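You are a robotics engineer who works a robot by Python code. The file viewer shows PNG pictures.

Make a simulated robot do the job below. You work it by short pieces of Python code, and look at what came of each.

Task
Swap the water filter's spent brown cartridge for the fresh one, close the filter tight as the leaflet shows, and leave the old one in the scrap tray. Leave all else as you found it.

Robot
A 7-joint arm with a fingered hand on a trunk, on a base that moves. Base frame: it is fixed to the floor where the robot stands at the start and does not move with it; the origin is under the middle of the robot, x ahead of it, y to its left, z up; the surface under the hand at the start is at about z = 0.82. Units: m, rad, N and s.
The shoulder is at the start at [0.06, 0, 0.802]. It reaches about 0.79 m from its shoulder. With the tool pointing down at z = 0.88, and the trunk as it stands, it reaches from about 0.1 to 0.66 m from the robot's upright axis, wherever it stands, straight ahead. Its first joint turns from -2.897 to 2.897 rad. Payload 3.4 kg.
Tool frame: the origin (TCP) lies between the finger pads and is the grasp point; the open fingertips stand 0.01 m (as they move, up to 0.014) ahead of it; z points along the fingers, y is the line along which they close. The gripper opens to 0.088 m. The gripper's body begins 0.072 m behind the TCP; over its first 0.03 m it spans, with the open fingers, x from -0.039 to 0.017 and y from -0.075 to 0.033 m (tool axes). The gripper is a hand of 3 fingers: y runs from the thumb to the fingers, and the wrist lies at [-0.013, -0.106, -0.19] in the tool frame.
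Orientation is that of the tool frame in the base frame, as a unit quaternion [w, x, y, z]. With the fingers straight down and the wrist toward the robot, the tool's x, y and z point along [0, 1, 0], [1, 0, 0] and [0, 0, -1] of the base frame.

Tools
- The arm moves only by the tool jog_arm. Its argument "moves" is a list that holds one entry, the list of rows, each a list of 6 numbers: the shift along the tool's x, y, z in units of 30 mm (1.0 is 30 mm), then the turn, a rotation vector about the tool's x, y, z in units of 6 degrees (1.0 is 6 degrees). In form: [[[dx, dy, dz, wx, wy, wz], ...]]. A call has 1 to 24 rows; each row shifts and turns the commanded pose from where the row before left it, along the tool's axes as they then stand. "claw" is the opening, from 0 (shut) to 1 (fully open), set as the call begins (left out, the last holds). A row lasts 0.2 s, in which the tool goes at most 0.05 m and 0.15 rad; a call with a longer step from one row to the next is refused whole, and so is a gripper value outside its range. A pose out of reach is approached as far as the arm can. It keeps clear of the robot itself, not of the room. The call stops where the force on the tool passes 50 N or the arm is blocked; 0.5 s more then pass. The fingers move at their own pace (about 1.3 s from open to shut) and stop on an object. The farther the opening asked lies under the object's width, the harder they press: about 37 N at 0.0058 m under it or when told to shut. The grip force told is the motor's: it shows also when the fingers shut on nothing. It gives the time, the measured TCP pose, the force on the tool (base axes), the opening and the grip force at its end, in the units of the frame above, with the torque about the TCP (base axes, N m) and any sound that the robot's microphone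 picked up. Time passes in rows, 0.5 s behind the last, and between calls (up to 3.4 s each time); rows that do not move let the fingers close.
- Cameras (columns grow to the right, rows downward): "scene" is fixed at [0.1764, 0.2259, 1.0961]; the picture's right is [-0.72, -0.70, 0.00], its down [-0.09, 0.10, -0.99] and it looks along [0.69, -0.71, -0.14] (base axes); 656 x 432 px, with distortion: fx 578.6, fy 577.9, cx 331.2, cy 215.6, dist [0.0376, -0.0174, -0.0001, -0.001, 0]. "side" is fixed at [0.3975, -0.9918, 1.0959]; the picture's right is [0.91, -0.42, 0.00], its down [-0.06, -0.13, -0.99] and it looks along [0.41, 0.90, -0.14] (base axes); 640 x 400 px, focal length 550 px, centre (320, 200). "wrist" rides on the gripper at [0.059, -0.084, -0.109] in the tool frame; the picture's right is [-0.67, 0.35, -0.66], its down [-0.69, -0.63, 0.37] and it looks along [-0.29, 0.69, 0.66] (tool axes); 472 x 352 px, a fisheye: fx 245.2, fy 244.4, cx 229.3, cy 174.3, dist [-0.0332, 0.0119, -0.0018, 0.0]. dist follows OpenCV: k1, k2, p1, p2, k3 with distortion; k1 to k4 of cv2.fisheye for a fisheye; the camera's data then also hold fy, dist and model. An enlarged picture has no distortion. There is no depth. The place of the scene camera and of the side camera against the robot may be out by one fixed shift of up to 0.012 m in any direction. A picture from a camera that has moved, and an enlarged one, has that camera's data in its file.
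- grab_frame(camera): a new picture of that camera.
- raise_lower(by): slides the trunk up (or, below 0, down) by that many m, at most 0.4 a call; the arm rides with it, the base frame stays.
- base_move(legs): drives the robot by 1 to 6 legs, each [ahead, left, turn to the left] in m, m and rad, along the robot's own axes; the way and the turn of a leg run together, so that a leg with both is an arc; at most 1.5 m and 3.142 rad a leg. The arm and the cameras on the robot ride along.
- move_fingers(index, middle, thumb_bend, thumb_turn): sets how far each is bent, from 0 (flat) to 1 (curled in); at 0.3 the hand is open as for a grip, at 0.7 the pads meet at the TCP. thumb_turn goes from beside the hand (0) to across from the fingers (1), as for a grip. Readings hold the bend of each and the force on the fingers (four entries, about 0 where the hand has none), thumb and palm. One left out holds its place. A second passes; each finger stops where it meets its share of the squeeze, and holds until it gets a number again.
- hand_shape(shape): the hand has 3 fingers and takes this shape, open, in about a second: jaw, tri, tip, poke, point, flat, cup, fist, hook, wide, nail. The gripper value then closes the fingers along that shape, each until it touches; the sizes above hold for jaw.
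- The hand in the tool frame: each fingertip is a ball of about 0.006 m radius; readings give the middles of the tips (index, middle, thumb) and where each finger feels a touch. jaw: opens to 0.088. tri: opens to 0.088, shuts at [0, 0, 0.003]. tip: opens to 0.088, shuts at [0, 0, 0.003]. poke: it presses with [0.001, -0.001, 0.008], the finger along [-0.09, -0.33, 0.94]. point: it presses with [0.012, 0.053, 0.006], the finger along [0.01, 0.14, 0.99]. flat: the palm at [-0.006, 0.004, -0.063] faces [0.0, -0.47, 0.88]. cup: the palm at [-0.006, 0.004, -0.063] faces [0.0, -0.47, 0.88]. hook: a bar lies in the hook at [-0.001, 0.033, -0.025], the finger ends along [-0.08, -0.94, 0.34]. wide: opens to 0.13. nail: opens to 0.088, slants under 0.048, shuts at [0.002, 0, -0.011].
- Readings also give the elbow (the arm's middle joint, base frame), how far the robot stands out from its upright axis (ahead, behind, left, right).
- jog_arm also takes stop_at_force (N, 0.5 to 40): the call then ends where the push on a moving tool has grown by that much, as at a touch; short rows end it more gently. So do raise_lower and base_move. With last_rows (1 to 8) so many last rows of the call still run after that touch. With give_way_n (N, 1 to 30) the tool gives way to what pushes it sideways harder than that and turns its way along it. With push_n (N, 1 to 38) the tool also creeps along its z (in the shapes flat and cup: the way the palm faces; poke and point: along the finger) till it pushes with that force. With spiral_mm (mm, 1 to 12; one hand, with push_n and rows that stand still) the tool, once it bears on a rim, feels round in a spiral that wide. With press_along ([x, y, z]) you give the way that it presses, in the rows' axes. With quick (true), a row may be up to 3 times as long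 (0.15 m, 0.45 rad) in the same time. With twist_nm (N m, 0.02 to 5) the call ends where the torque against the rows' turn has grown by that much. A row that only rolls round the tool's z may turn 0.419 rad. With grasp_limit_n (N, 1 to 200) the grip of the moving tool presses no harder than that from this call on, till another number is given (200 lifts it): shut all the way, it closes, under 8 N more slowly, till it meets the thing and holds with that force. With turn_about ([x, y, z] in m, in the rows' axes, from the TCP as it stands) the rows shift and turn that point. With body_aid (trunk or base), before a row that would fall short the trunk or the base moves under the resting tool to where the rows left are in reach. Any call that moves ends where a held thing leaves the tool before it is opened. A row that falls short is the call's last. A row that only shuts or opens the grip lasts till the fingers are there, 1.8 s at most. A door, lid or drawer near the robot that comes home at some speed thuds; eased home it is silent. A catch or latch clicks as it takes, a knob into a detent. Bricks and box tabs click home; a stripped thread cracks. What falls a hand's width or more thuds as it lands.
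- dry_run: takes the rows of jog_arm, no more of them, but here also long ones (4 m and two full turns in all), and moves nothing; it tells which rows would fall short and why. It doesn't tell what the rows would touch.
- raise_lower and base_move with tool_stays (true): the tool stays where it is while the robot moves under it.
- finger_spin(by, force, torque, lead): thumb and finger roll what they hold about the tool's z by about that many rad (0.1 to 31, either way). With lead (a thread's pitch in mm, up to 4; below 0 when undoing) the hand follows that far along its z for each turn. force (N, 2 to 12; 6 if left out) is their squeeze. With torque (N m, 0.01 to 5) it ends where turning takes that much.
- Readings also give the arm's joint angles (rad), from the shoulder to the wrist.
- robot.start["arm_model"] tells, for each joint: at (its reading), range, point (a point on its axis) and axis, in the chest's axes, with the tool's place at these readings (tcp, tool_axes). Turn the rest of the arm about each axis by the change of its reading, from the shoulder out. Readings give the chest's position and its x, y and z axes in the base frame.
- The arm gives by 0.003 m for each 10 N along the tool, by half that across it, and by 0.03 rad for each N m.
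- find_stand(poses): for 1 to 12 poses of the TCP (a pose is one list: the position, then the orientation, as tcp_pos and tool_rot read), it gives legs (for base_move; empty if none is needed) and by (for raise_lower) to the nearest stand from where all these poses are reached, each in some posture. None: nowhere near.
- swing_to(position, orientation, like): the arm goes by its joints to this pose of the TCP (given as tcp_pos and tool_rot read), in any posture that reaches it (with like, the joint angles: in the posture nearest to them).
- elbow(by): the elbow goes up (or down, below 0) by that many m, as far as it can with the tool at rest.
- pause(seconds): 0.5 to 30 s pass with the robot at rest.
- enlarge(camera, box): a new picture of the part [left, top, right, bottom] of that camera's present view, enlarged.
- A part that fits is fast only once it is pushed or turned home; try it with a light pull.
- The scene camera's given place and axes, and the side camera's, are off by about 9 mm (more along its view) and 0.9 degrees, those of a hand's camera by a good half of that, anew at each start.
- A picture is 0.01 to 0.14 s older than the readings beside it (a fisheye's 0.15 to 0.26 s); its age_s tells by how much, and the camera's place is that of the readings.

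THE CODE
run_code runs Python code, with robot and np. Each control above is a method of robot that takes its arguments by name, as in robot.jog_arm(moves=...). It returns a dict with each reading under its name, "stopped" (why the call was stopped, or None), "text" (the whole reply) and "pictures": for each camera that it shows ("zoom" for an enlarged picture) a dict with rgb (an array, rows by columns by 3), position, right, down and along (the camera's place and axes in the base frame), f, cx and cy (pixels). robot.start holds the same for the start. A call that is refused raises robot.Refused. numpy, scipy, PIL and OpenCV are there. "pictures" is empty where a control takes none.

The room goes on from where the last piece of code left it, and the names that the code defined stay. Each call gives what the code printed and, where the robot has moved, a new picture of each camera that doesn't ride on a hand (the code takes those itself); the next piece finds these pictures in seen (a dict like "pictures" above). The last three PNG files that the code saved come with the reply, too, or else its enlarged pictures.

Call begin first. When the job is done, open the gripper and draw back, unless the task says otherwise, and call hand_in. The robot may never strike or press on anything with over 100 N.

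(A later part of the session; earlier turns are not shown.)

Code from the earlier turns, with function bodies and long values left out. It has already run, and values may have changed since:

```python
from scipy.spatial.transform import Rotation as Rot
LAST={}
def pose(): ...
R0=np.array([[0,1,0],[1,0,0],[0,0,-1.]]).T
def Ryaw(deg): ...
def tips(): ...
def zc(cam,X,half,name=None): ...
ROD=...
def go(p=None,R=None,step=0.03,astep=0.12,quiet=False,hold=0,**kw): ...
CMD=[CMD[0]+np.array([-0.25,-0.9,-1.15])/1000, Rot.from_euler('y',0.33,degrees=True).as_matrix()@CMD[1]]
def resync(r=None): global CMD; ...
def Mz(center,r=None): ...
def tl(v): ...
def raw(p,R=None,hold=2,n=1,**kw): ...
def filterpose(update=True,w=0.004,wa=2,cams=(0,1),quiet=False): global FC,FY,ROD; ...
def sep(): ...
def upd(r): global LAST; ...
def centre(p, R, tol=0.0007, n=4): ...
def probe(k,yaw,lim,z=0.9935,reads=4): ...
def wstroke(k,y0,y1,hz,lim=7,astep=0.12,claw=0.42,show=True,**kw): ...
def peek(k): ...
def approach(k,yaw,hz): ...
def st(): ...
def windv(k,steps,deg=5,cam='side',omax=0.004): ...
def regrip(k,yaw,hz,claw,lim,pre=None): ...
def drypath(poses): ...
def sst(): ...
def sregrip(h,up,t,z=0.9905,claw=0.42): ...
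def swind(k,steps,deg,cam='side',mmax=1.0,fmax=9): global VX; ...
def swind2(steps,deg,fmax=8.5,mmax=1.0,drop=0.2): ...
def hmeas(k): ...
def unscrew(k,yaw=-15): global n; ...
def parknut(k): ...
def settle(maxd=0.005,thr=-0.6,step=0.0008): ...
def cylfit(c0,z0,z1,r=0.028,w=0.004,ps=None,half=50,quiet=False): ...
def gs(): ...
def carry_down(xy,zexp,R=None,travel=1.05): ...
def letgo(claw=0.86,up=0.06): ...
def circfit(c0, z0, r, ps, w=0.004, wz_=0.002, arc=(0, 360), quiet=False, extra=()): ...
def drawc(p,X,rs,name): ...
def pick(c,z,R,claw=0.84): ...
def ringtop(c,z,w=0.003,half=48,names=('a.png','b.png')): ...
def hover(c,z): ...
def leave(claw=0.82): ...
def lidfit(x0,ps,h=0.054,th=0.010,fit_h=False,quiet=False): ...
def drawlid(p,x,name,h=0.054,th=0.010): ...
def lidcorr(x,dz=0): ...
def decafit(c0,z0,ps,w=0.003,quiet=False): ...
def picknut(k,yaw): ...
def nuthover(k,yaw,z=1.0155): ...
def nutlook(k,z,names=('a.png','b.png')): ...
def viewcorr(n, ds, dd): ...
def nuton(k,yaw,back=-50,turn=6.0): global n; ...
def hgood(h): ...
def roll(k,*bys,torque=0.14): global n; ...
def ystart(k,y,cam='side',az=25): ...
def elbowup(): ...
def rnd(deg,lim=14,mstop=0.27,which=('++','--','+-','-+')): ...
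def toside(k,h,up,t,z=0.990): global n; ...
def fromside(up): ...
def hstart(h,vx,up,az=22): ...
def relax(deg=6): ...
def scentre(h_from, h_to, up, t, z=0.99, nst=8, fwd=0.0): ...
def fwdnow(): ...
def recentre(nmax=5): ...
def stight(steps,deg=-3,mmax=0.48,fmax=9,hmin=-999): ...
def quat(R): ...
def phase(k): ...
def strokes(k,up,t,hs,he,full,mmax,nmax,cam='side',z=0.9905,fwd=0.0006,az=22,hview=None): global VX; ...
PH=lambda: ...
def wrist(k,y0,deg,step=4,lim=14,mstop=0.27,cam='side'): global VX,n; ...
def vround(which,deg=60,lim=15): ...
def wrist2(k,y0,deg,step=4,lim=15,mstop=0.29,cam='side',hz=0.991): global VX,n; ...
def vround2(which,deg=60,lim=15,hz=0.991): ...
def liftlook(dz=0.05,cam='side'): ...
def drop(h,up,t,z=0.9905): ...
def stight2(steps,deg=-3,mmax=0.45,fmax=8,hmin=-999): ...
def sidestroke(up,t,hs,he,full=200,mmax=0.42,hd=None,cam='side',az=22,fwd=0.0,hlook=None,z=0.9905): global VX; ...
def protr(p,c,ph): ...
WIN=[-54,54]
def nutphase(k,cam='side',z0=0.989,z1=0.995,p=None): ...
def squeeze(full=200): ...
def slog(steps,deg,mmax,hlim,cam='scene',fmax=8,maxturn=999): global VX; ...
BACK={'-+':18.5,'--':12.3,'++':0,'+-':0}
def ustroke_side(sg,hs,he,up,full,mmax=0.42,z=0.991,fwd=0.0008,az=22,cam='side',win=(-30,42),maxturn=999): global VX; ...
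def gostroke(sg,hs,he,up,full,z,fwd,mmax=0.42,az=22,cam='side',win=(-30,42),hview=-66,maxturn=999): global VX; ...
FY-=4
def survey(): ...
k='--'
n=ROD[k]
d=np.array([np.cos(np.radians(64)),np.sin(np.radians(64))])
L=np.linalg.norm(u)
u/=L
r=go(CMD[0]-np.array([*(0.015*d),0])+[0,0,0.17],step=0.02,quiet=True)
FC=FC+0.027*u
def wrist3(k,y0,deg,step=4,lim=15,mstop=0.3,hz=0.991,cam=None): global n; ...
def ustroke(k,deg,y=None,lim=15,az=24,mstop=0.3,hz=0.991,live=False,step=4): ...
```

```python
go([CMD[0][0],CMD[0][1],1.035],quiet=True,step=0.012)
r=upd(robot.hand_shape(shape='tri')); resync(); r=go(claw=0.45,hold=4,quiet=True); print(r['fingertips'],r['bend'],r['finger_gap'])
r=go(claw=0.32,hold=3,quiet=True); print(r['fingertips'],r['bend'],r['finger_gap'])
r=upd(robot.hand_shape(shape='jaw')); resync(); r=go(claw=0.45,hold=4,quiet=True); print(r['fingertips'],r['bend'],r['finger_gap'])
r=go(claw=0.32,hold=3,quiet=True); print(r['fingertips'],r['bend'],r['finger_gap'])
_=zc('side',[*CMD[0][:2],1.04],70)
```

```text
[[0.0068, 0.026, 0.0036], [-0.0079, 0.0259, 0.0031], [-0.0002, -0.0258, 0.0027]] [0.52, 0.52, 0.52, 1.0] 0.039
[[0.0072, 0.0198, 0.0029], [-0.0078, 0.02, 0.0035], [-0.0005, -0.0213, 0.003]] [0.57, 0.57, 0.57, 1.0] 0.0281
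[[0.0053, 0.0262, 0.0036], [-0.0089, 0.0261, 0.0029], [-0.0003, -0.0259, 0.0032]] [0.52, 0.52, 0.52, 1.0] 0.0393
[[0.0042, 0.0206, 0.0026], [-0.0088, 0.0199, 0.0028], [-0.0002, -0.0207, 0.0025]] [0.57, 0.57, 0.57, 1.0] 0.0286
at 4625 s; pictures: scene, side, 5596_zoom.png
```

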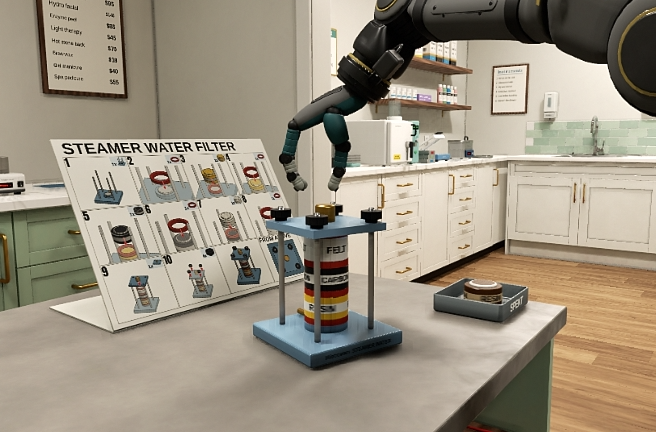

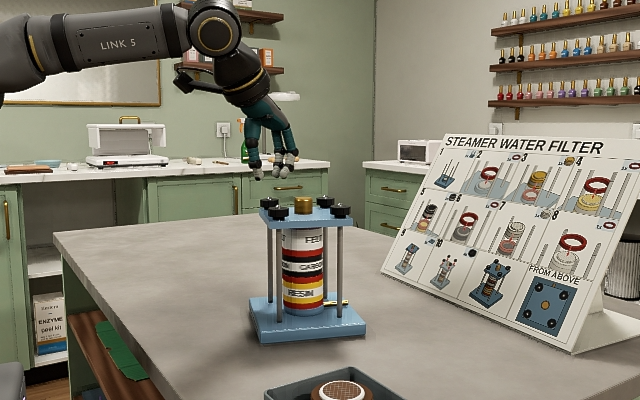

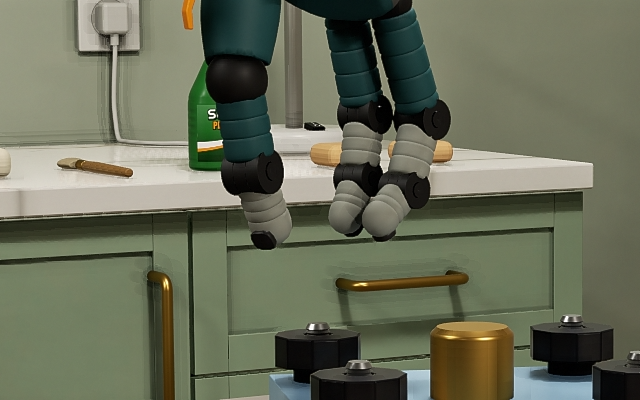

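```python
r=upd(robot.hand_shape(shape='tri')); resync(); r=go(claw=0.42,hold=4,quiet=True)
def tsep(): ft=np.array(LAST['fingertips']); return round(float(np.linalg.norm((ft[0]+ft[1])/2-ft[2])),4)
def tst():
    r=LAST; T=tips(); return 'F%s ff%s sep%.1f w%.1f z%s'%(tl(r['ft_force']),[round(x) for x in r['finger forces']],tsep()*1000,np.linalg.norm(T[0]-T[1])*1000,((T[:,2]-0.99)*1000).round(1))
def tgrip(k,y0,lim,hz=0.9905):
    global n
    n=ROD[k]
    if not approach(k,y0,hz): return False
    for l in (7,12,17,22,28,34,200):
        l=min(l,lim)
        r=go(claw=0.0,hold=4 if l==7 else 1,grasp_limit_n=l,quiet=True); T=tips()
        if r['stopped'] or tsep()<0.0285 or T[:,2].max()>0.9945 or np.linalg.norm(r['ft_force'][:2])>6 or abs(r['ft_force'][2])>12:
            print('abort at',l,tst()); go(claw=0.42,hold=2,quiet=True); resync(); return False
        if l>=lim: break
    print('grip',tst()); return True
def tturn(deg,step=4,mstop=0.45,verbose=True,cam=None):
    sg=np.sign(deg); out=[]; hi=0; ms=[]; why='done'
    ph=float(nutphase(k,cam)[0]) if cam else 0; tot=0
    for i in range(int(abs(deg)/step)):
        F=np.array(LAST['ft_force'][:2]); dp=np.zeros(3)
        if np.linalg.norm(F)>2: dp[:2]=0.00012*F
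        r=raw(CMD[0]+dp,Rot.from_euler('z',sg*step,degrees=True).as_matrix()@CMD[1],hold=0); m=-sg*Mz(n); ms.append(m); T=tips()
        bad=r['stopped'] or np.linalg.norm(r['ft_force'][:2])>8 or np.linalg.norm(pose()[0][:2]-n)>0.0045 or tsep()<0.028 or T[:,2].max()>0.995
        s=tst()
        if bad: go(claw=0.42,hold=2,quiet=True); resync(); out.append('%d: %.2f %s STOP'%(sg*step*(i+1),m,s)); why='bad'; break
        if cam: p2=float(nutphase(k,cam)[0]); tot+=(p2-ph+18-sg*3)%36-18+sg*3; ph=p2
        out.append('%d:%s%.2f'%(sg*step*(i+1),'%.0f/'%tot if cam else '',m)+(' '+s if verbose else '')); hi=hi+1 if m>mstop else 0
        if hi>=2 or m>mstop+0.06: why='torque'; break
    print(('\n' if verbose else ' ').join(out),why); return ms,why
def trelease(ms=None,sg=0):
    if ms and sg and ms[-1]>0.15: raw(CMD[0],Rot.from_euler('z',-sg*min(8,ms[-1]*20),degrees=True).as_matrix()@CMD[1],hold=0,n=2)
    go(claw=0.42,hold=1,quiet=True); resync(); go([*CMD[0][:2],1.012],quiet=True,step=0.01)
def tstroke(kk,deg,lim,y=None,az=None,mstop=0.45,verbose=True,hz=0.9905,step=4,live=False):
    global k
    k=kk; cam='scene' if k=='-+' else 'side'; WIN[:]=[-54,54]
    if y is None: y={'++':-10,'+-':-5,'-+':20,'--':15}[k]+(0 if deg<0 else -deg*0.8)
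    p0=nutphase(k,cam)[0]; y0=y if az is None else ystart(k,y,cam,az=az); ms=[]; why='nogrip'
    if tgrip(k,y0,lim,hz): ms,why=tturn(deg,step=step,mstop=mstop,verbose=verbose,cam=cam if live else None)
    trelease(ms if why!='bad' else None,np.sign(deg))
    p=zc(cam,[*ROD[k],0.997],55 if cam=='scene' else 53); ph=nutphase(k,cam,p=p)[0]
    print('   az',round((y0-p0)%36),'phase rel',round((p0-FY)%36,1),'->',round((ph-FY)%36,1),'d mod36',(np.sign(deg)*(ph-p0)+3)%36-3,protr(p,ROD[k],ph)); return ms,why
ms,why=tstroke('-+',40,22)
```

```text
-+ err [ 0.1 -0.4 -1.3] elbow [0.2434, -0.2301, 1.1606]
grip F[ 1.7 -0.4  0.3] ff[7, 8, 0, 0, 16, 0] sep31.5 w16.0 z[-2.  -1.3 -1.2]
4:-0.03 F[ 0.9 -1.5  0.6] ff[10, 11, 0, 0, 21, 0] sep31.9 w15.6 z[-1.2 -0.9 -1. ]
8:0.07 F[-0.1 -2.2  0.4] ff[10, 11, 0, 0, 21, 0] sep31.6 w15.4 z[-1.3 -1.3 -1.2]
12:0.09 F[-1.6  0.5 -0.5] ff[10, 12, 0, 0, 21, 0] sep31.9 w16.2 z[-2.  -0.5 -0.3]
16:0.19 F[-2.5  1.3 -0.1] ff[11, 13, 0, 0, 21, 0] sep31.6 w15.1 z[-1.9 -0.9 -0.3]
20:0.22 F[-2.   0.9  0.4] ff[10, 14, 0, 0, 20, 0] sep31.5 w15.1 z[-1.9 -0.9 -0.4]
24:0.19 F[ 0.4 -1.5 -0. ] ff[10, 13, 0, 0, 21, 0] sep31.9 w15.1 z[-1.8 -0.8 -0.8]
28:0.16 F[ 1.2 -0.8 -0.5] ff[10, 13, 0, 0, 22, 0] sep31.9 w15.1 z[-1.7 -0.7  0.4]
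32:0.14 F[ 2.4 -1.2 -0.7] ff[10, 13, 0, 0, 22, 0] sep32.3 w14.6 z[-1.2 -0.6  0.6]
36:0.14 F[ 1.2 -1.  -1.6] ff[10, 13, 0, 0, 21, 0] sep32.3 w14.6 z[-1.3 -0.6  0.5]
40:0.14 F[ 1.1 -1.5  0.3] ff[10, 12, 0, 0, 21, 0] sep32.3 w14.6 z[-1.2 -0.5  0.6] done
   az 32 phase rel 2.6 -> 30.6 d mod36 28.0 (array([986.84, 986.83]), 1000.76, np.float64(13.93))
at 4652 s; pictures: scene, side, 5600_zoom.png, 5634_zoom.png
```

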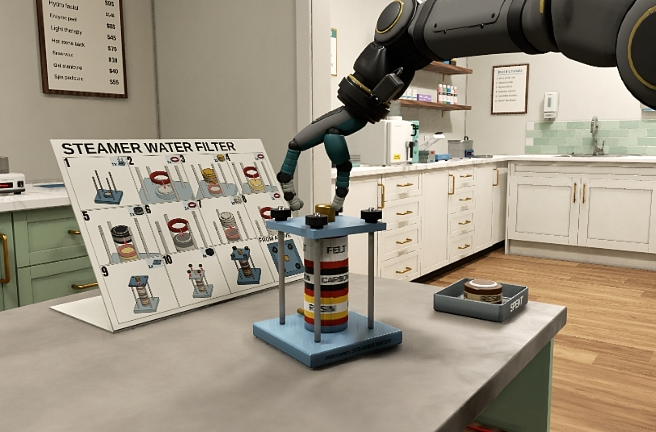

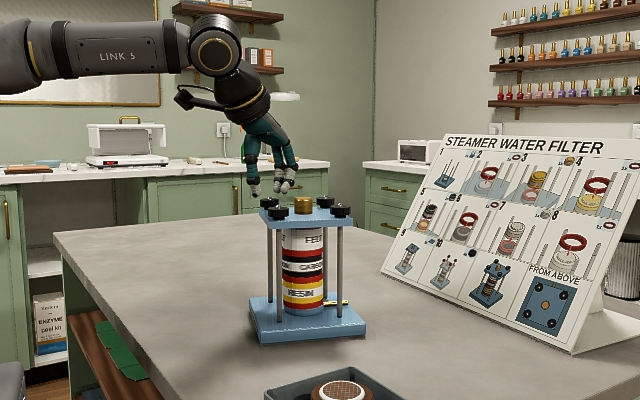

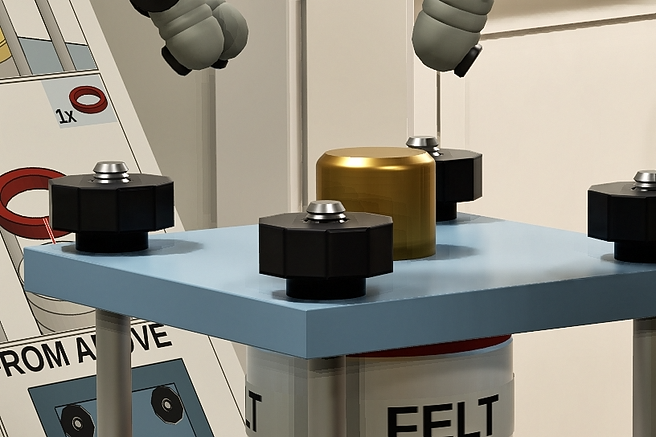

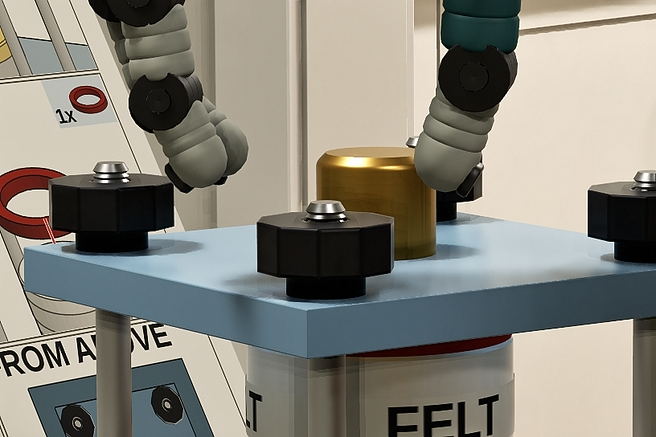

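```python
BACK['-+']=33.7
def tback(kk,deg,lim,y,step=5,**kw):
    cam='scene' if kk=='-+' else 'side'; WIN[:]=[-54,54]
    p0=nutphase(kk,cam)[0]; ms,why=tstroke(kk,deg,lim,y=y,verbose=False,step=step,**kw); p1=nutphase(kk,cam)[0]
    sg=np.sign(deg); est=sg*max(0,len(ms)*step-4-35*np.mean(ms[-3:])) if ms else 0
    d=est+((p1-p0-est+18)%36-18); BACK[kk]+=d; print('   ',kk,'est',round(est),'d',d,'BACK',round(BACK[kk],1)); return ms,why
for j in range(2):
    ms,why=tback('-+',90,20,-35)
    if why!='done': break
```

```text
-+ err [0.5 0.4 0.1] elbow [0.2552, -0.175, 1.1413]
grip F[ 1.  -0.1 -0.3] ff[9, 5, 0, 0, 14, 0] sep32.4 w14.4 z[-2.  -0.3 -1. ]
5:0.03 10:0.07 15:0.16 20:0.14 25:0.12 30:0.12 35:0.11 40:0.12 45:0.11 50:0.12 55:0.14 60:0.08 65:0.10 70:0.09 75:0.05 80:0.05 85:0.03 90:0.04 done
   az 18 phase rel 30.6 -> 10.1 d mod36 15.5 (array([987.08, 987.08]), 1000.76, np.float64(13.68))
    -+ est 85 d 87.5 BACK 121.2
-+ err [-1.3 -1.6 -1.4] elbow [0.2582, -0.1684, 1.14]
grip F[ 0.4 -1.6 -0.4] ff[8, 8, 0, 0, 19, 0] sep32.3 w14.9 z[-0.4 -1.1  0.9]
5:0.06 10:0.09 15:0.05 20:0.07 25:0.04 30:-0.00 35:0.07 40:0.03 45:0.05 50:0.01 55:-0.01 60:0.04 65:0.02 70:0.05 75:0.02 80:0.04 85:0.03 90:0.04 done
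   az 2 phase rel 10.1 -> 25.1 d mod36 15.0 (array([987.37, 987.36]), 1000.76, np.float64(13.4))
    -+ est 85 d 87.0 BACK 208.2
at 4713 s; pictures: scene, side, 5681_zoom.png, 5723_zoom.png, 5724_zoom.png
```

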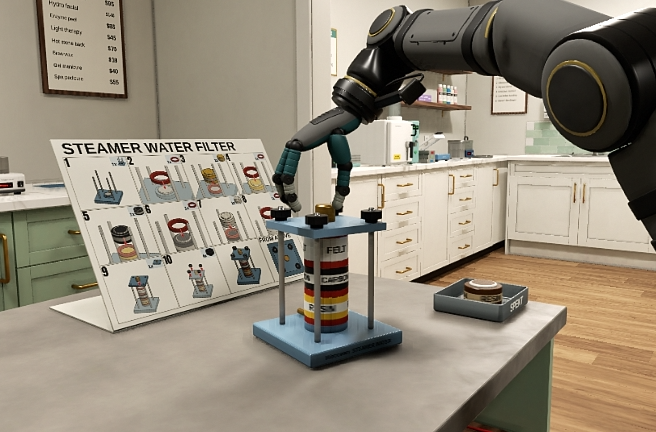

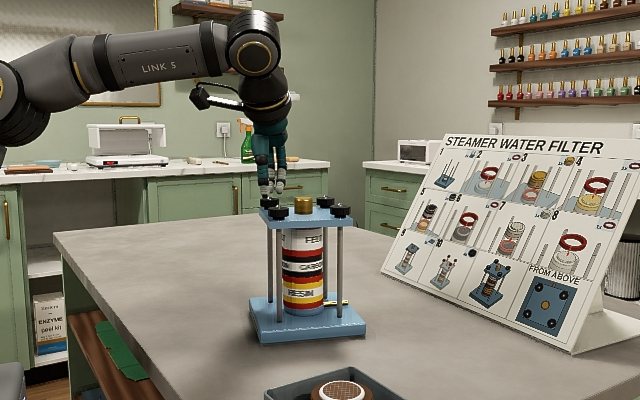

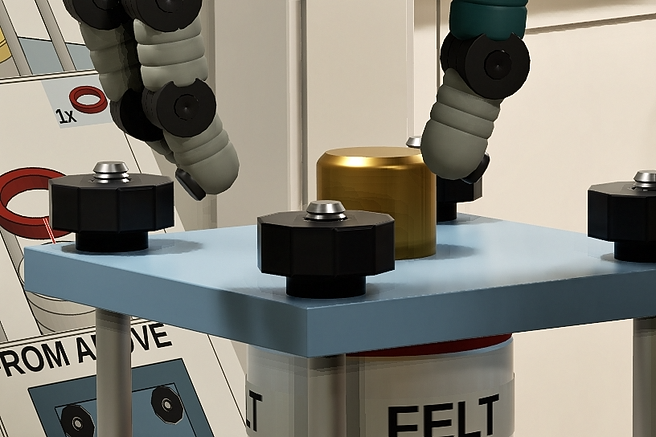

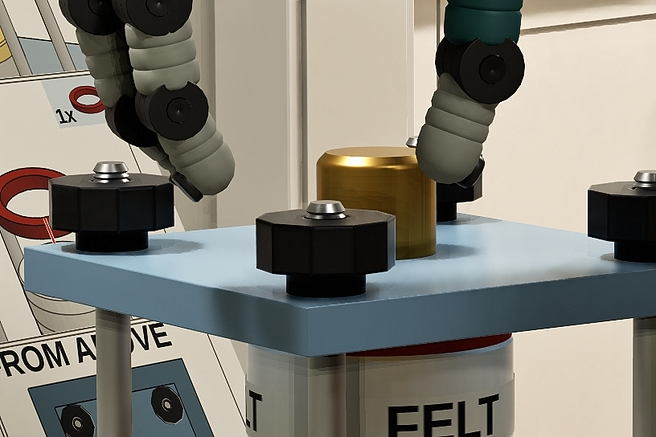

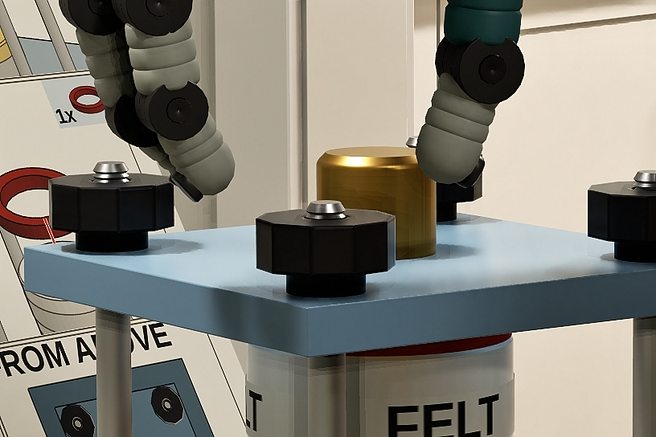

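```python
go([CMD[0][0],CMD[0][1],1.035],quiet=True,step=0.012); elbowup()
k='+-'; p0=nutphase(k,'side')[0]
ms,why=tstroke('+-',-64,28,y=10,verbose=True,live=True)
```

```text
!! ['out of reach, approached as far as the arm can: row 1']
+- err [0.8 1.4 0.7] elbow [0.3539, -0.2334, 1.1109]
grip F[ 3.8 -0.6  0.4] ff[13, 13, 0, 0, 26, 0] sep30.4 w20.1 z[0.5 0.9 1.8]
-4:4/-0.11 F[-1.1  1.6  0.3] ff[15, 25, 0, 0, 29, 0] sep31.7 w16.1 z[1.5 0.6 2.8]
-8:6/-0.11 F[1.9 3.8 0.2] ff[14, 23, 0, 0, 28, 0] sep31.0 w10.7 z[2.  0.7 2.2]
-12:4/0.04 F[ 1.2  1.7 -0.2] ff[13, 18, 0, 0, 26, 0] sep32.1 w12.7 z[ 1.5 -0.2  1.2]
-16:2/0.14 F[2.6 0.9 0.2] ff[13, 17, 0, 0, 26, 0] sep31.4 w12.7 z[ 1.6 -0.1  1.3]
-20:-10/0.17 F[-0.7  0.7  0.6] ff[14, 13, 0, 0, 25, 0] sep30.9 w18.4 z[1.6 0.9 2. ]
-24:-16/0.14 F[-2.1  0.6  2.9] ff[14, 14, 0, 0, 25, 0] sep30.3 w18.0 z[1.6 1.5 2.1]
-28:-20/0.13 F[0.2 0.1 2. ] ff[14, 14, 0, 0, 25, 0] sep30.3 w18.0 z[1.6 1.6 2.1]
-32:-23/0.20 F[1.  0.8 2.8] ff[14, 15, 0, 0, 26, 0] sep29.6 w19.1 z[1.7 0.6 2.6]
-36:-24/0.13 F[-0.2  0.1  3.7] ff[16, 20, 0, 0, 28, 0] sep29.5 w14.9 z[1.7 1.3 1.8]
-40:-25/0.19 F[1.4 2.7 0.4] ff[18, 20, 0, 0, 27, 0] sep31.4 w14.4 z[1.6 0.8 2. ]
-44:-27/0.18 F[1.6 2.9 0.5] ff[17, 19, 0, 0, 28, 0] sep30.8 w14.4 z[2.4 1.6 2.6]
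-48:-28/0.24 F[1.1 1.3 0.1] ff[17, 19, 0, 0, 28, 0] sep30.6 w14.4 z[2.2 1.4 2.9]
-52:-28/0.38 F[ 2.   1.2 -0.5] ff[19, 19, 0, 0, 29, 0] sep30.6 w14.4 z[2.3 1.4 2.8]
-56:-28/0.45 F[2.1 1.8 0.1] ff[20, 18, 0, 0, 31, 0] sep32.3 w14.2 z[1.2 0.1 1.5]
-60:-27/0.59 F[-0.1  1.8  0.1] ff[22, 18, 0, 0, 33, 0] sep32.1 w15.1 z[1.1 0.2 1.6] torque
   !! ['stopped in row 2: the held thing left the tool; the commanded pose is now the measured one']
stopped in row 2: the held thing left the tool; the commanded pose is now the measured one
   az 0 phase rel 20.6 -> 27.6 d mod36 29.0 (array([986.22, 986.62]), 1000.98, np.float64(14.56))
at 4750 s; pictures: scene, side, 5784_zoom.png, 5786_zoom.png, 5790_zoom.png
```

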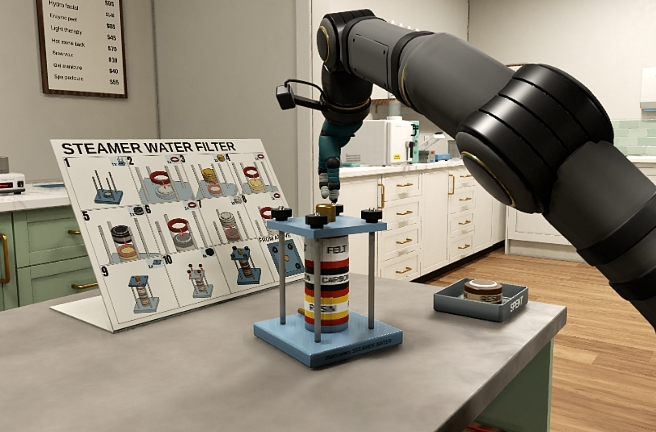

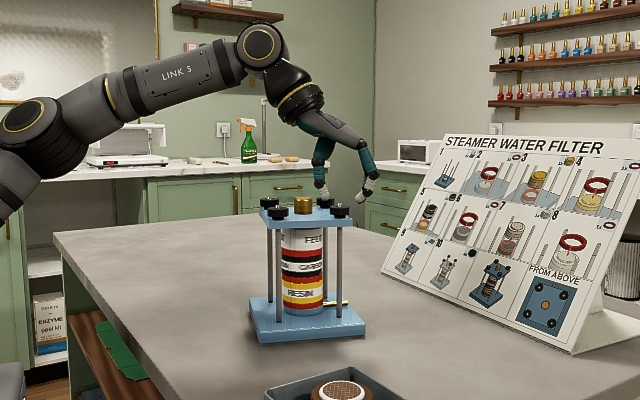

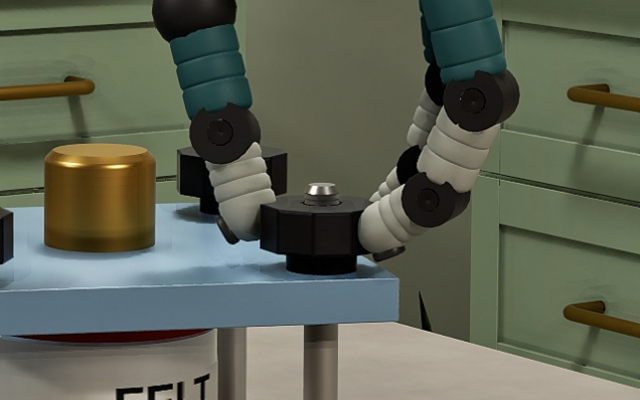

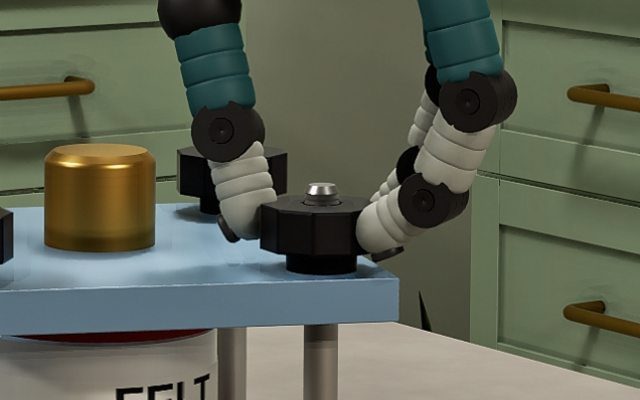

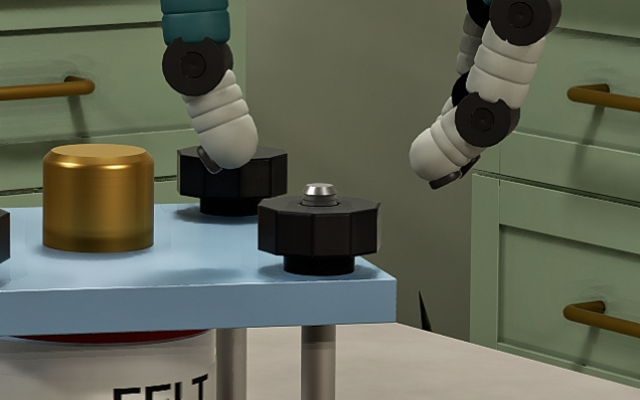

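```python
go([CMD[0][0],CMD[0][1],1.035],quiet=True,step=0.012); elbowup(); filterpose(w=0.002,wa=1)
def tturn(deg,step=4,mstop=0.45,verbose=True,cam=None,maxturn=999):
    sg=np.sign(deg); out=[]; hi=0; ms=[]; why='done'
    ph=float(nutphase(k,cam)[0]) if cam else 0; tot=0; done=0
    while done<abs(deg):
        F=np.array(LAST['ft_force'][:2]); dp=np.zeros(3)
        if np.linalg.norm(F)>2: dp[:2]=0.00012*F
        st_=step if (not ms or ms[-1]<mstop-0.2) else 2; done+=st_
        r=raw(CMD[0]+dp,Rot.from_euler('z',sg*st_,degrees=True).as_matrix()@CMD[1],hold=0); m=-sg*Mz(n); ms.append(m); T=tips()
        bad=r['stopped'] or np.linalg.norm(r['ft_force'][:2])>8 or np.linalg.norm(pose()[0][:2]-n)>0.0045 or tsep()<0.028 or T[:,2].max()>0.995
        s=tst()
        snd=[l for l in r['text'].split('\n') if any(w in l.lower() for w in ('sound','click','crack','heard','microph'))]
        if snd: s+=str(snd); out.append(str(snd))
        if bad: go(claw=0.42,hold=2,quiet=True); resync(); out.append('%d: %.2f %s STOP'%(sg*done,m,s)); why='bad'; break
        if cam: p2=float(nutphase(k,cam)[0]); tot+=(p2-ph+18-sg*3)%36-18+sg*3; ph=p2
        out.append('%d:%s%.2f'%(sg*done,'%.0f/'%tot if cam else '',m)+(' '+s if verbose else '')); hi=hi+1 if m>mstop else 0
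        if hi>=2 or m>mstop+0.05: why='torque'; break
        if sg*tot>=maxturn: why='turned'; break
    HAND[0]=done
    print(('\n' if verbose else ' ').join(out),why); return ms,why
HAND=[0]
def trelease(ms=None,sg=0):
    go(claw=0.42,hold=2,quiet=True); resync(); go([*CMD[0][:2],1.012],quiet=True,step=0.01)
k='+-'; WIN[:]=[-54,54]; p0=nutphase(k,'side')[0]; print('rel',(p0-FY)%36)
WIN[:]=[-40,40]
if tgrip(k,-50,28,0.9898): ms,why=tturn(36,step=3,mstop=0.58,cam='side',maxturn=12)
trelease(); WIN[:]=[-54,54]; print('rel',(nutphase(k,'side')[0]-FY)%36)
```

```text
!! ['out of reach, approached as far as the arm can: row 1']
filter [ 0.6932 -0.2933] -11.51 score 84.15 shift mm [-0.53 -0.34]
rel 32.00628759575237
+- err [ 0.4  0.2 -0.9] elbow [0.37, -0.1693, 1.0779]
grip F[2.6 2.3 0.7] ff[14, 16, 0, 0, 26, 0] sep32.4 w15.8 z[-1.2 -0.8 -0.3]
3:0/-0.02 F[2.9 1.  0.1] ff[14, 16, 0, 0, 26, 0] sep31.4 w15.0 z[-1.1 -0.9 -0.8]
6:-0/0.05 F[ 0.7 -0.4 -0.7] ff[13, 16, 0, 0, 26, 0] sep30.7 w15.1 z[-1.1 -1.9 -0.8]
9:1/0.14 F[-0.6 -1.2 -0.1] ff[10, 16, 0, 0, 26, 0] sep30.3 w14.6 z[-1.3 -1.8 -0.7]
12:4/0.14 F[-1.1 -2.  -1. ] ff[9, 15, 0, 0, 27, 0] sep30.3 w15.6 z[-1.  -1.7  0.2]
15:8/0.14 F[ 0.3 -1.9 -0. ] ff[10, 16, 0, 0, 28, 0] sep30.4 w14.8 z[-0.5 -1.8  0.1]
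18:10/0.14 F[ 0.9 -1.6  1. ] ff[10, 16, 0, 0, 28, 0] sep30.4 w14.8 z[-0.4 -1.7  0.2]
21:16/0.13 F[ 2.1 -2.9  0.6] ff[10, 16, 0, 0, 28, 0] sep30.4 w14.8 z[-0.5 -1.7  0.2] turned
rel 12.006287595752367
at 4781 s; pictures: scene, side, 5835_zoom.png, 5837_zoom.png, 5840_zoom.png
```

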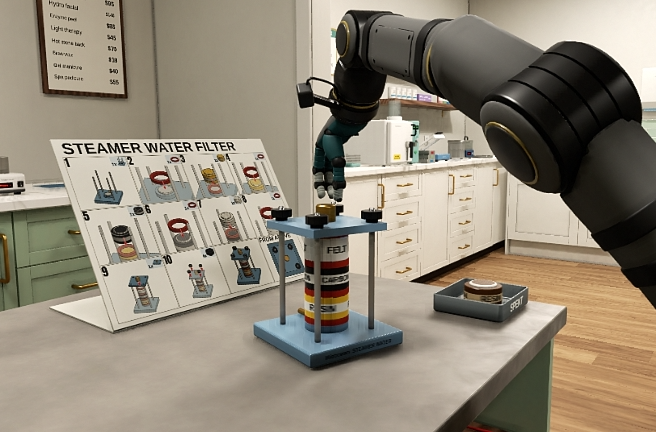

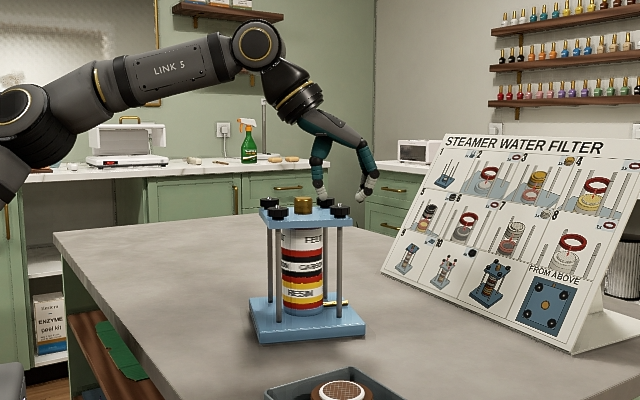

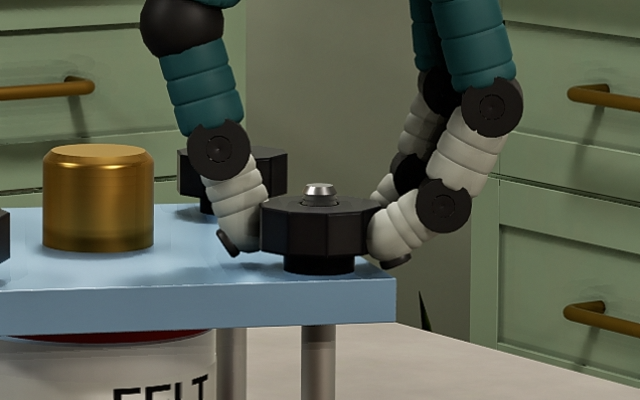

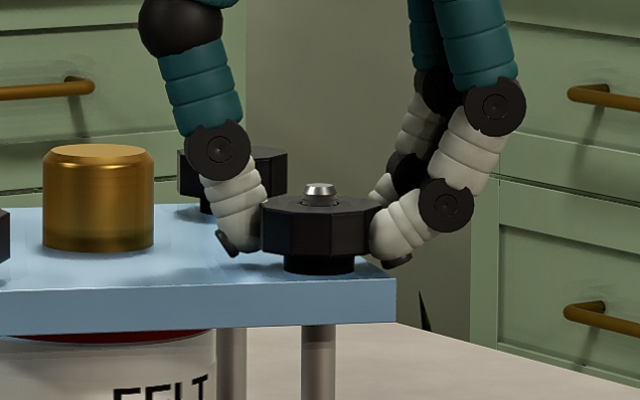

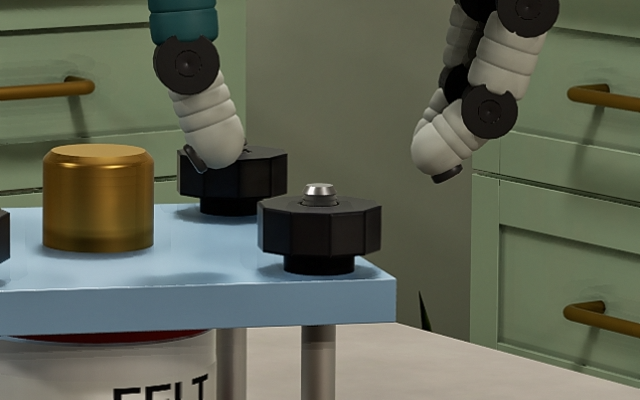

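```python
BACK['+-']=16.0; BACK['--']=13.0; BACK['++']=0.0
def tback(kk,deg,lim,y,step=5,**kw):
    cam='scene' if kk=='-+' else 'side'; WIN[:]=[-54,54]
    p0=nutphase(kk,cam)[0]; ms,why=tstroke(kk,deg,lim,y=y,verbose=False,step=step,**kw); p1=nutphase(kk,cam)[0]
    sg=np.sign(deg); est=sg*max(0,HAND[0]-3-35*np.mean(ms[-2:])) if ms else 0
    d=est+((p1-p0-est+18)%36-18); BACK[kk]+=d; print('   ',kk,'est',round(est),'d',d,'BACK',round(BACK[kk],1)); return ms,why
def up(): go([CMD[0][0],CMD[0][1],1.035],quiet=True,step=0.012)
for kk in ('+-','++','+-','++'):
    up(); elbowup()
    ms,why=tback(kk,80,20,-55,step=8)
    if why!='done': break
```

```text
!! ['out of reach, approached as far as the arm can: row 1']
+- err [-0.9  0.3 -1.3] elbow [0.3731, -0.171, 1.08]
grip F[ 0.9  2.6 -0. ] ff[11, 11, 0, 0, 17, 0] sep31.1 w16.9 z[-0.9 -2.2 -0.5]
8:0.10 16:0.15 24:0.11 32:0.11 40:0.08 48:0.07 56:0.10 64:0.09 72:0.09 80:0.09 done
   az 16 phase rel 12.5 -> 14.0 d mod36 1.5 (array([986.79, 987.01]), 1001.13, np.float64(14.23))
    +- est 74 d 73.5 BACK 89.5
   !! ['out of reach, approached as far as the arm can: row 1']
++ err [ 0.6  0.2 -0.2] elbow [0.3794, -0.1712, 1.0693]
grip F[-0.5  0.4 -0.2] ff[10, 9, 0, 0, 18, 0] sep32.6 w15.2 z[-1.  -0.3  0.6]
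8:0.09 16:0.19 24:0.20 32:0.16 40:0.14 48:0.12 56:0.14 64:0.14 72:0.16 80:0.18 done
   az 18 phase rel 10.5 -> 35.5 d mod36 25.0 (array([987.01, 987.25]), 1000.76, np.float64(13.63))
    ++ est 71 d 60.5 BACK 60.5
   !! ['out of reach, approached as far as the arm can: row 1']
+- err [-0.1  0.8 -1.8] elbow [0.357, -0.2051, 1.1033]
grip F[ 2.3  1.9 -0.4] ff[11, 9, 0, 0, 16, 0] sep32.8 w14.1 z[-1.4 -0.7  0.5]
8:0.05 16:0.02 24:0.07 32:0.06 40:0.05 48:0.04 56:0.02 64:0.08 72:0.06 80:0.06 done
   az 14 phase rel 14.0 -> 19.5 d mod36 5.5 (array([987.03, 987.25]), 1001.13, np.float64(13.99))
    +- est 75 d 77.5 BACK 167.0
   !! ['out of reach, approached as far as the arm can: row 1']
++ err [-0.6 -0.9 -0.8] elbow [0.3717, -0.2019, 1.0913]
grip F[-0.1  2.4  0.5] ff[10, 8, 0, 0, 15, 0] sep32.6 w14.1 z[-1.8 -0.9 -0.1]
8:0.14 16:0.15 24:0.12 32:0.14 40:0.14 48:0.15 56:0.11 64:0.12 72:0.13 80:0.11 done
   az 29 phase rel 35.5 -> 0.5 d mod36 1.0 (array([987.23, 987.5 ]), 1000.52, np.float64(13.16))
    ++ est 73 d 73.0 BACK 133.5
at 4904 s; pictures: scene, side, 5972_zoom.png, 6008_zoom.png, 6009_zoom.png
```

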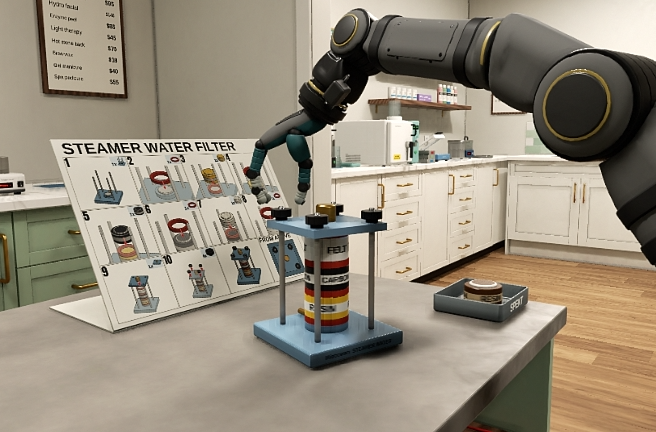

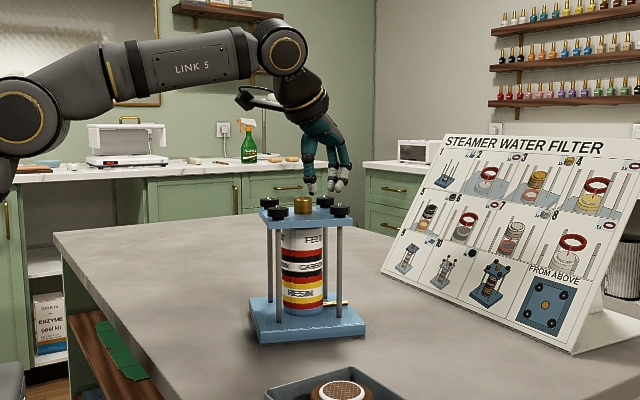

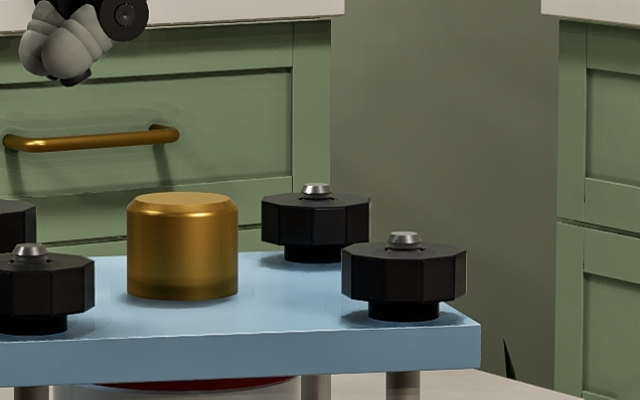

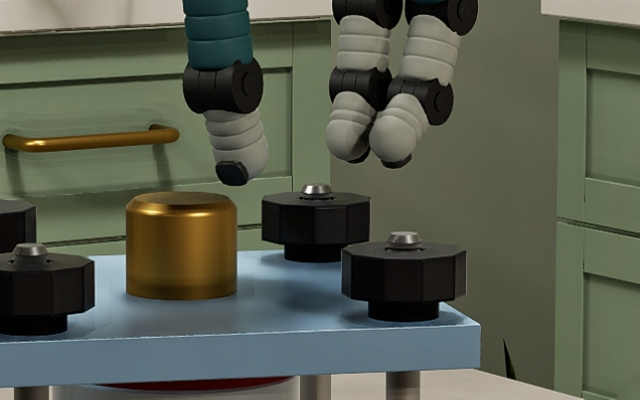

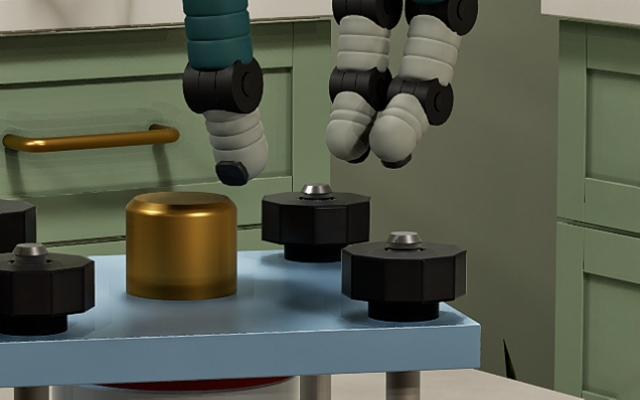

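```python
for kk in ('++','++'):
    up(); elbowup()
    ms,why=tback(kk,88,20,-55,step=8)
    if why!='done': break
up(); elbowup(); filterpose(w=0.002,wa=1)
k='--'; WIN[:]=[-54,54]; p0=nutphase(k,'side')[0]; print('rel',(p0-FY)%36)
WIN[:]=[-40,40]
if tgrip(k,-15,28,0.9898): ms,why=tturn(-50,step=3,mstop=0.44,cam='side')
trelease(); WIN[:]=[-54,54]; print('rel',(nutphase(k,'side')[0]-FY)%36)
```

```text
!! ['out of reach, approached as far as the arm can: row 1']
++ err [ 0.1 -0.2 -0.3] elbow [0.372, -0.2157, 1.0896]
grip F[ 0.8 -0.3  0.2] ff[7, 5, 0, 0, 12, 0] sep32.5 w15.8 z[-0.5 -0.4  1.1]
8:0.04 16:0.08 24:0.11 32:0.09 40:0.10 48:0.08 56:0.10 64:0.04 72:0.11 80:0.09 88:0.10 done
   az 28 phase rel 0.5 -> 8.5 d mod36 8.0 (array([987.51, 987.77]), 1000.41, np.float64(12.77))
    ++ est 82 d 80.0 BACK 213.5
   !! ['out of reach, approached as far as the arm can: row 1']
++ err [-0.7  0.9 -0.6] elbow [0.3744, -0.2337, 1.0893]
grip F[-1.3  2.   0.4] ff[9, 8, 0, 0, 16, 0] sep32.2 w15.2 z[-2.2 -1.5 -0.4]
8:0.10 16:0.10 24:0.07 32:0.05 40:0.06 48:0.09 56:0.05 64:0.05 72:0.07 80:0.03 88:0.00 done
   az 20 phase rel 8.5 -> 25.5 d mod36 17.0 (array([987.79, 988.  ]), 1000.38, np.float64(12.49))
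    ++ est 84 d 89.0 BACK 302.5
   !! ['out of reach, approached as far as the arm can: row 1']
filter [ 0.6932 -0.2933] -11.48 score 84.69 shift mm [-0.    0.02]
rel 28.9781124617873
-- err [-1.2  0.4  0.5] elbow [0.2304, -0.2607, 1.1589]
abort at 7 F[-1.3  0.7 -0.2] ff[3, 5, 0, 0, 6, 0] sep26.5 w15.1 z[-2.7 -2.4 -1.7]
rel 32.978112461787305
at 4985 s; pictures: scene, side, 6097_zoom.png, 6098_zoom.png, 6122_zoom.png
```

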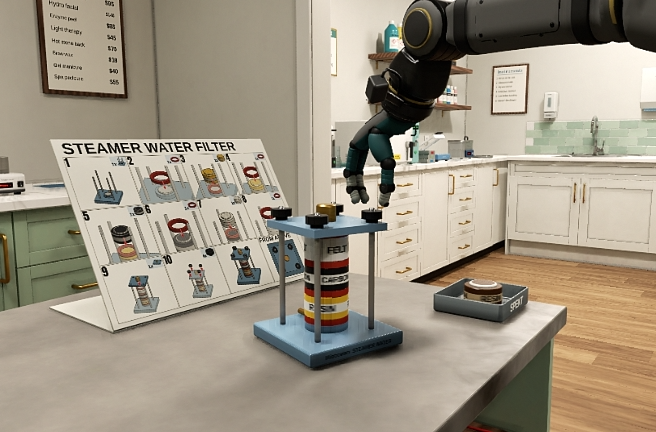

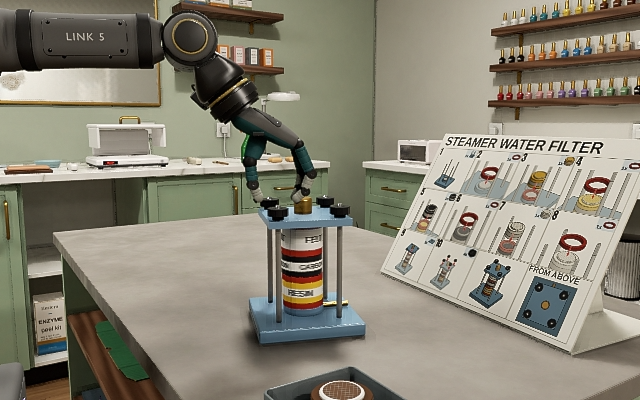

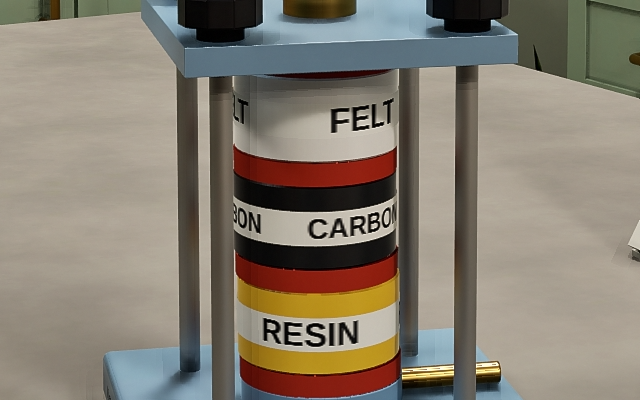

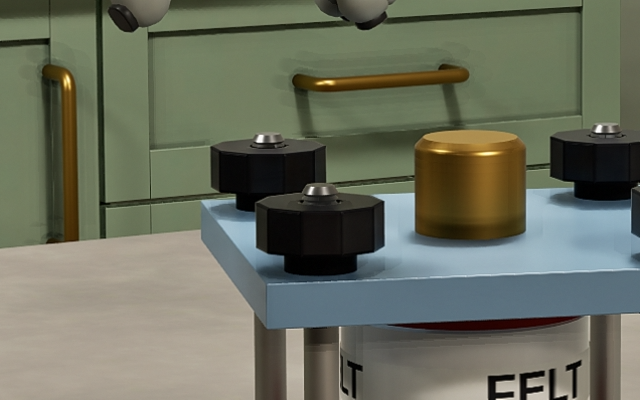

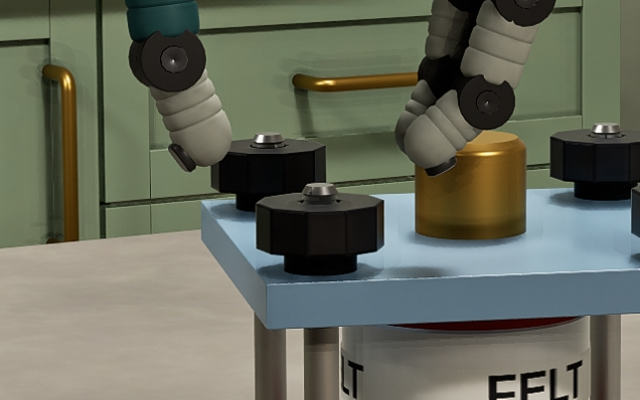

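```python
WIN[:]=[-40,40]
if tgrip(k,-12,28,0.9912): ms,why=tturn(-54,step=3,mstop=0.44,cam='side')
trelease(); WIN[:]=[-54,54]; print('rel',(nutphase(k,'side')[0]-FY)%36)
```

```text
-- err [ 0.1  0.5 -0. ] elbow [0.2341, -0.259, 1.1598]
grip F[-1.  -0.4  0.8] ff[13, 17, 0, 0, 26, 0] sep32.6 w14.8 z[ 0.  -0.9  0.3]
-3:1/-0.01 F[-2.1 -0.8  0. ] ff[13, 17, 0, 0, 27, 0] sep30.9 w14.3 z[ 0.4 -0.3  1.7]
-6:-1/0.06 F[ 1.5 -2.1 -0.9] ff[12, 13, 0, 0, 27, 0] sep31.4 w16.5 z[ 0.1 -0.6  0.8]
-9:-8/0.09 F[-1.3 -2.1 -0.8] ff[14, 12, 0, 0, 28, 0] sep31.1 w17.9 z[ 1.1 -0.4  1. ]
-12:-12/0.06 F[-1.2  1.1 -0.4] ff[15, 14, 0, 0, 28, 0] sep30.8 w17.9 z[ 1.3 -0.1  2.6]
-15:-14/0.05 F[-0.7  0.7  0.2] ff[15, 17, 0, 0, 29, 0] sep31.2 w14.5 z[1.3 0.5 1.6]
-18:-14/0.03 F[-0.4  1.1 -0. ] ff[16, 17, 0, 0, 28, 0] sep32.3 w15.3 z[ 1.4 -0.1  2.3]
-21:-18/0.06 F[-0.7  1.4 -0.3] ff[16, 16, 0, 0, 27, 0] sep32.0 w15.3 z[ 1.4 -0.   2.7]
-24:-20/0.10 F[-0.5  0.8  0.6] ff[16, 16, 0, 0, 28, 0] sep32.0 w15.3 z[ 1.4 -0.   2.6]
-27:-20/0.14 F[0.4 1.3 1.4] ff[16, 17, 0, 0, 28, 0] sep31.9 w16.2 z[ 1.5 -1.   2. ]
-30:-20/0.17 F[-0.6  3.1 -0.6] ff[19, 15, 0, 0, 28, 0] sep32.9 w9.7 z[0.3 0.5 0.7]
-33:-20/0.10 F[-3.3  3.3 -0.4] ff[15, 14, 0, 0, 27, 0] sep31.4 w12.3 z[0.7 0.5 1.4]
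-36: 0.17 F[-7.  -1.4  0.6] ff[17, 16, 0, 0, 28, 0] sep30.0 w17.5 z[1.2 2.4 1.6] STOP bad
rel 14.478112461787301
at 5007 s; pictures: scene, side, 6158_zoom.png, 6160_zoom.png, 6165_zoom.png
```

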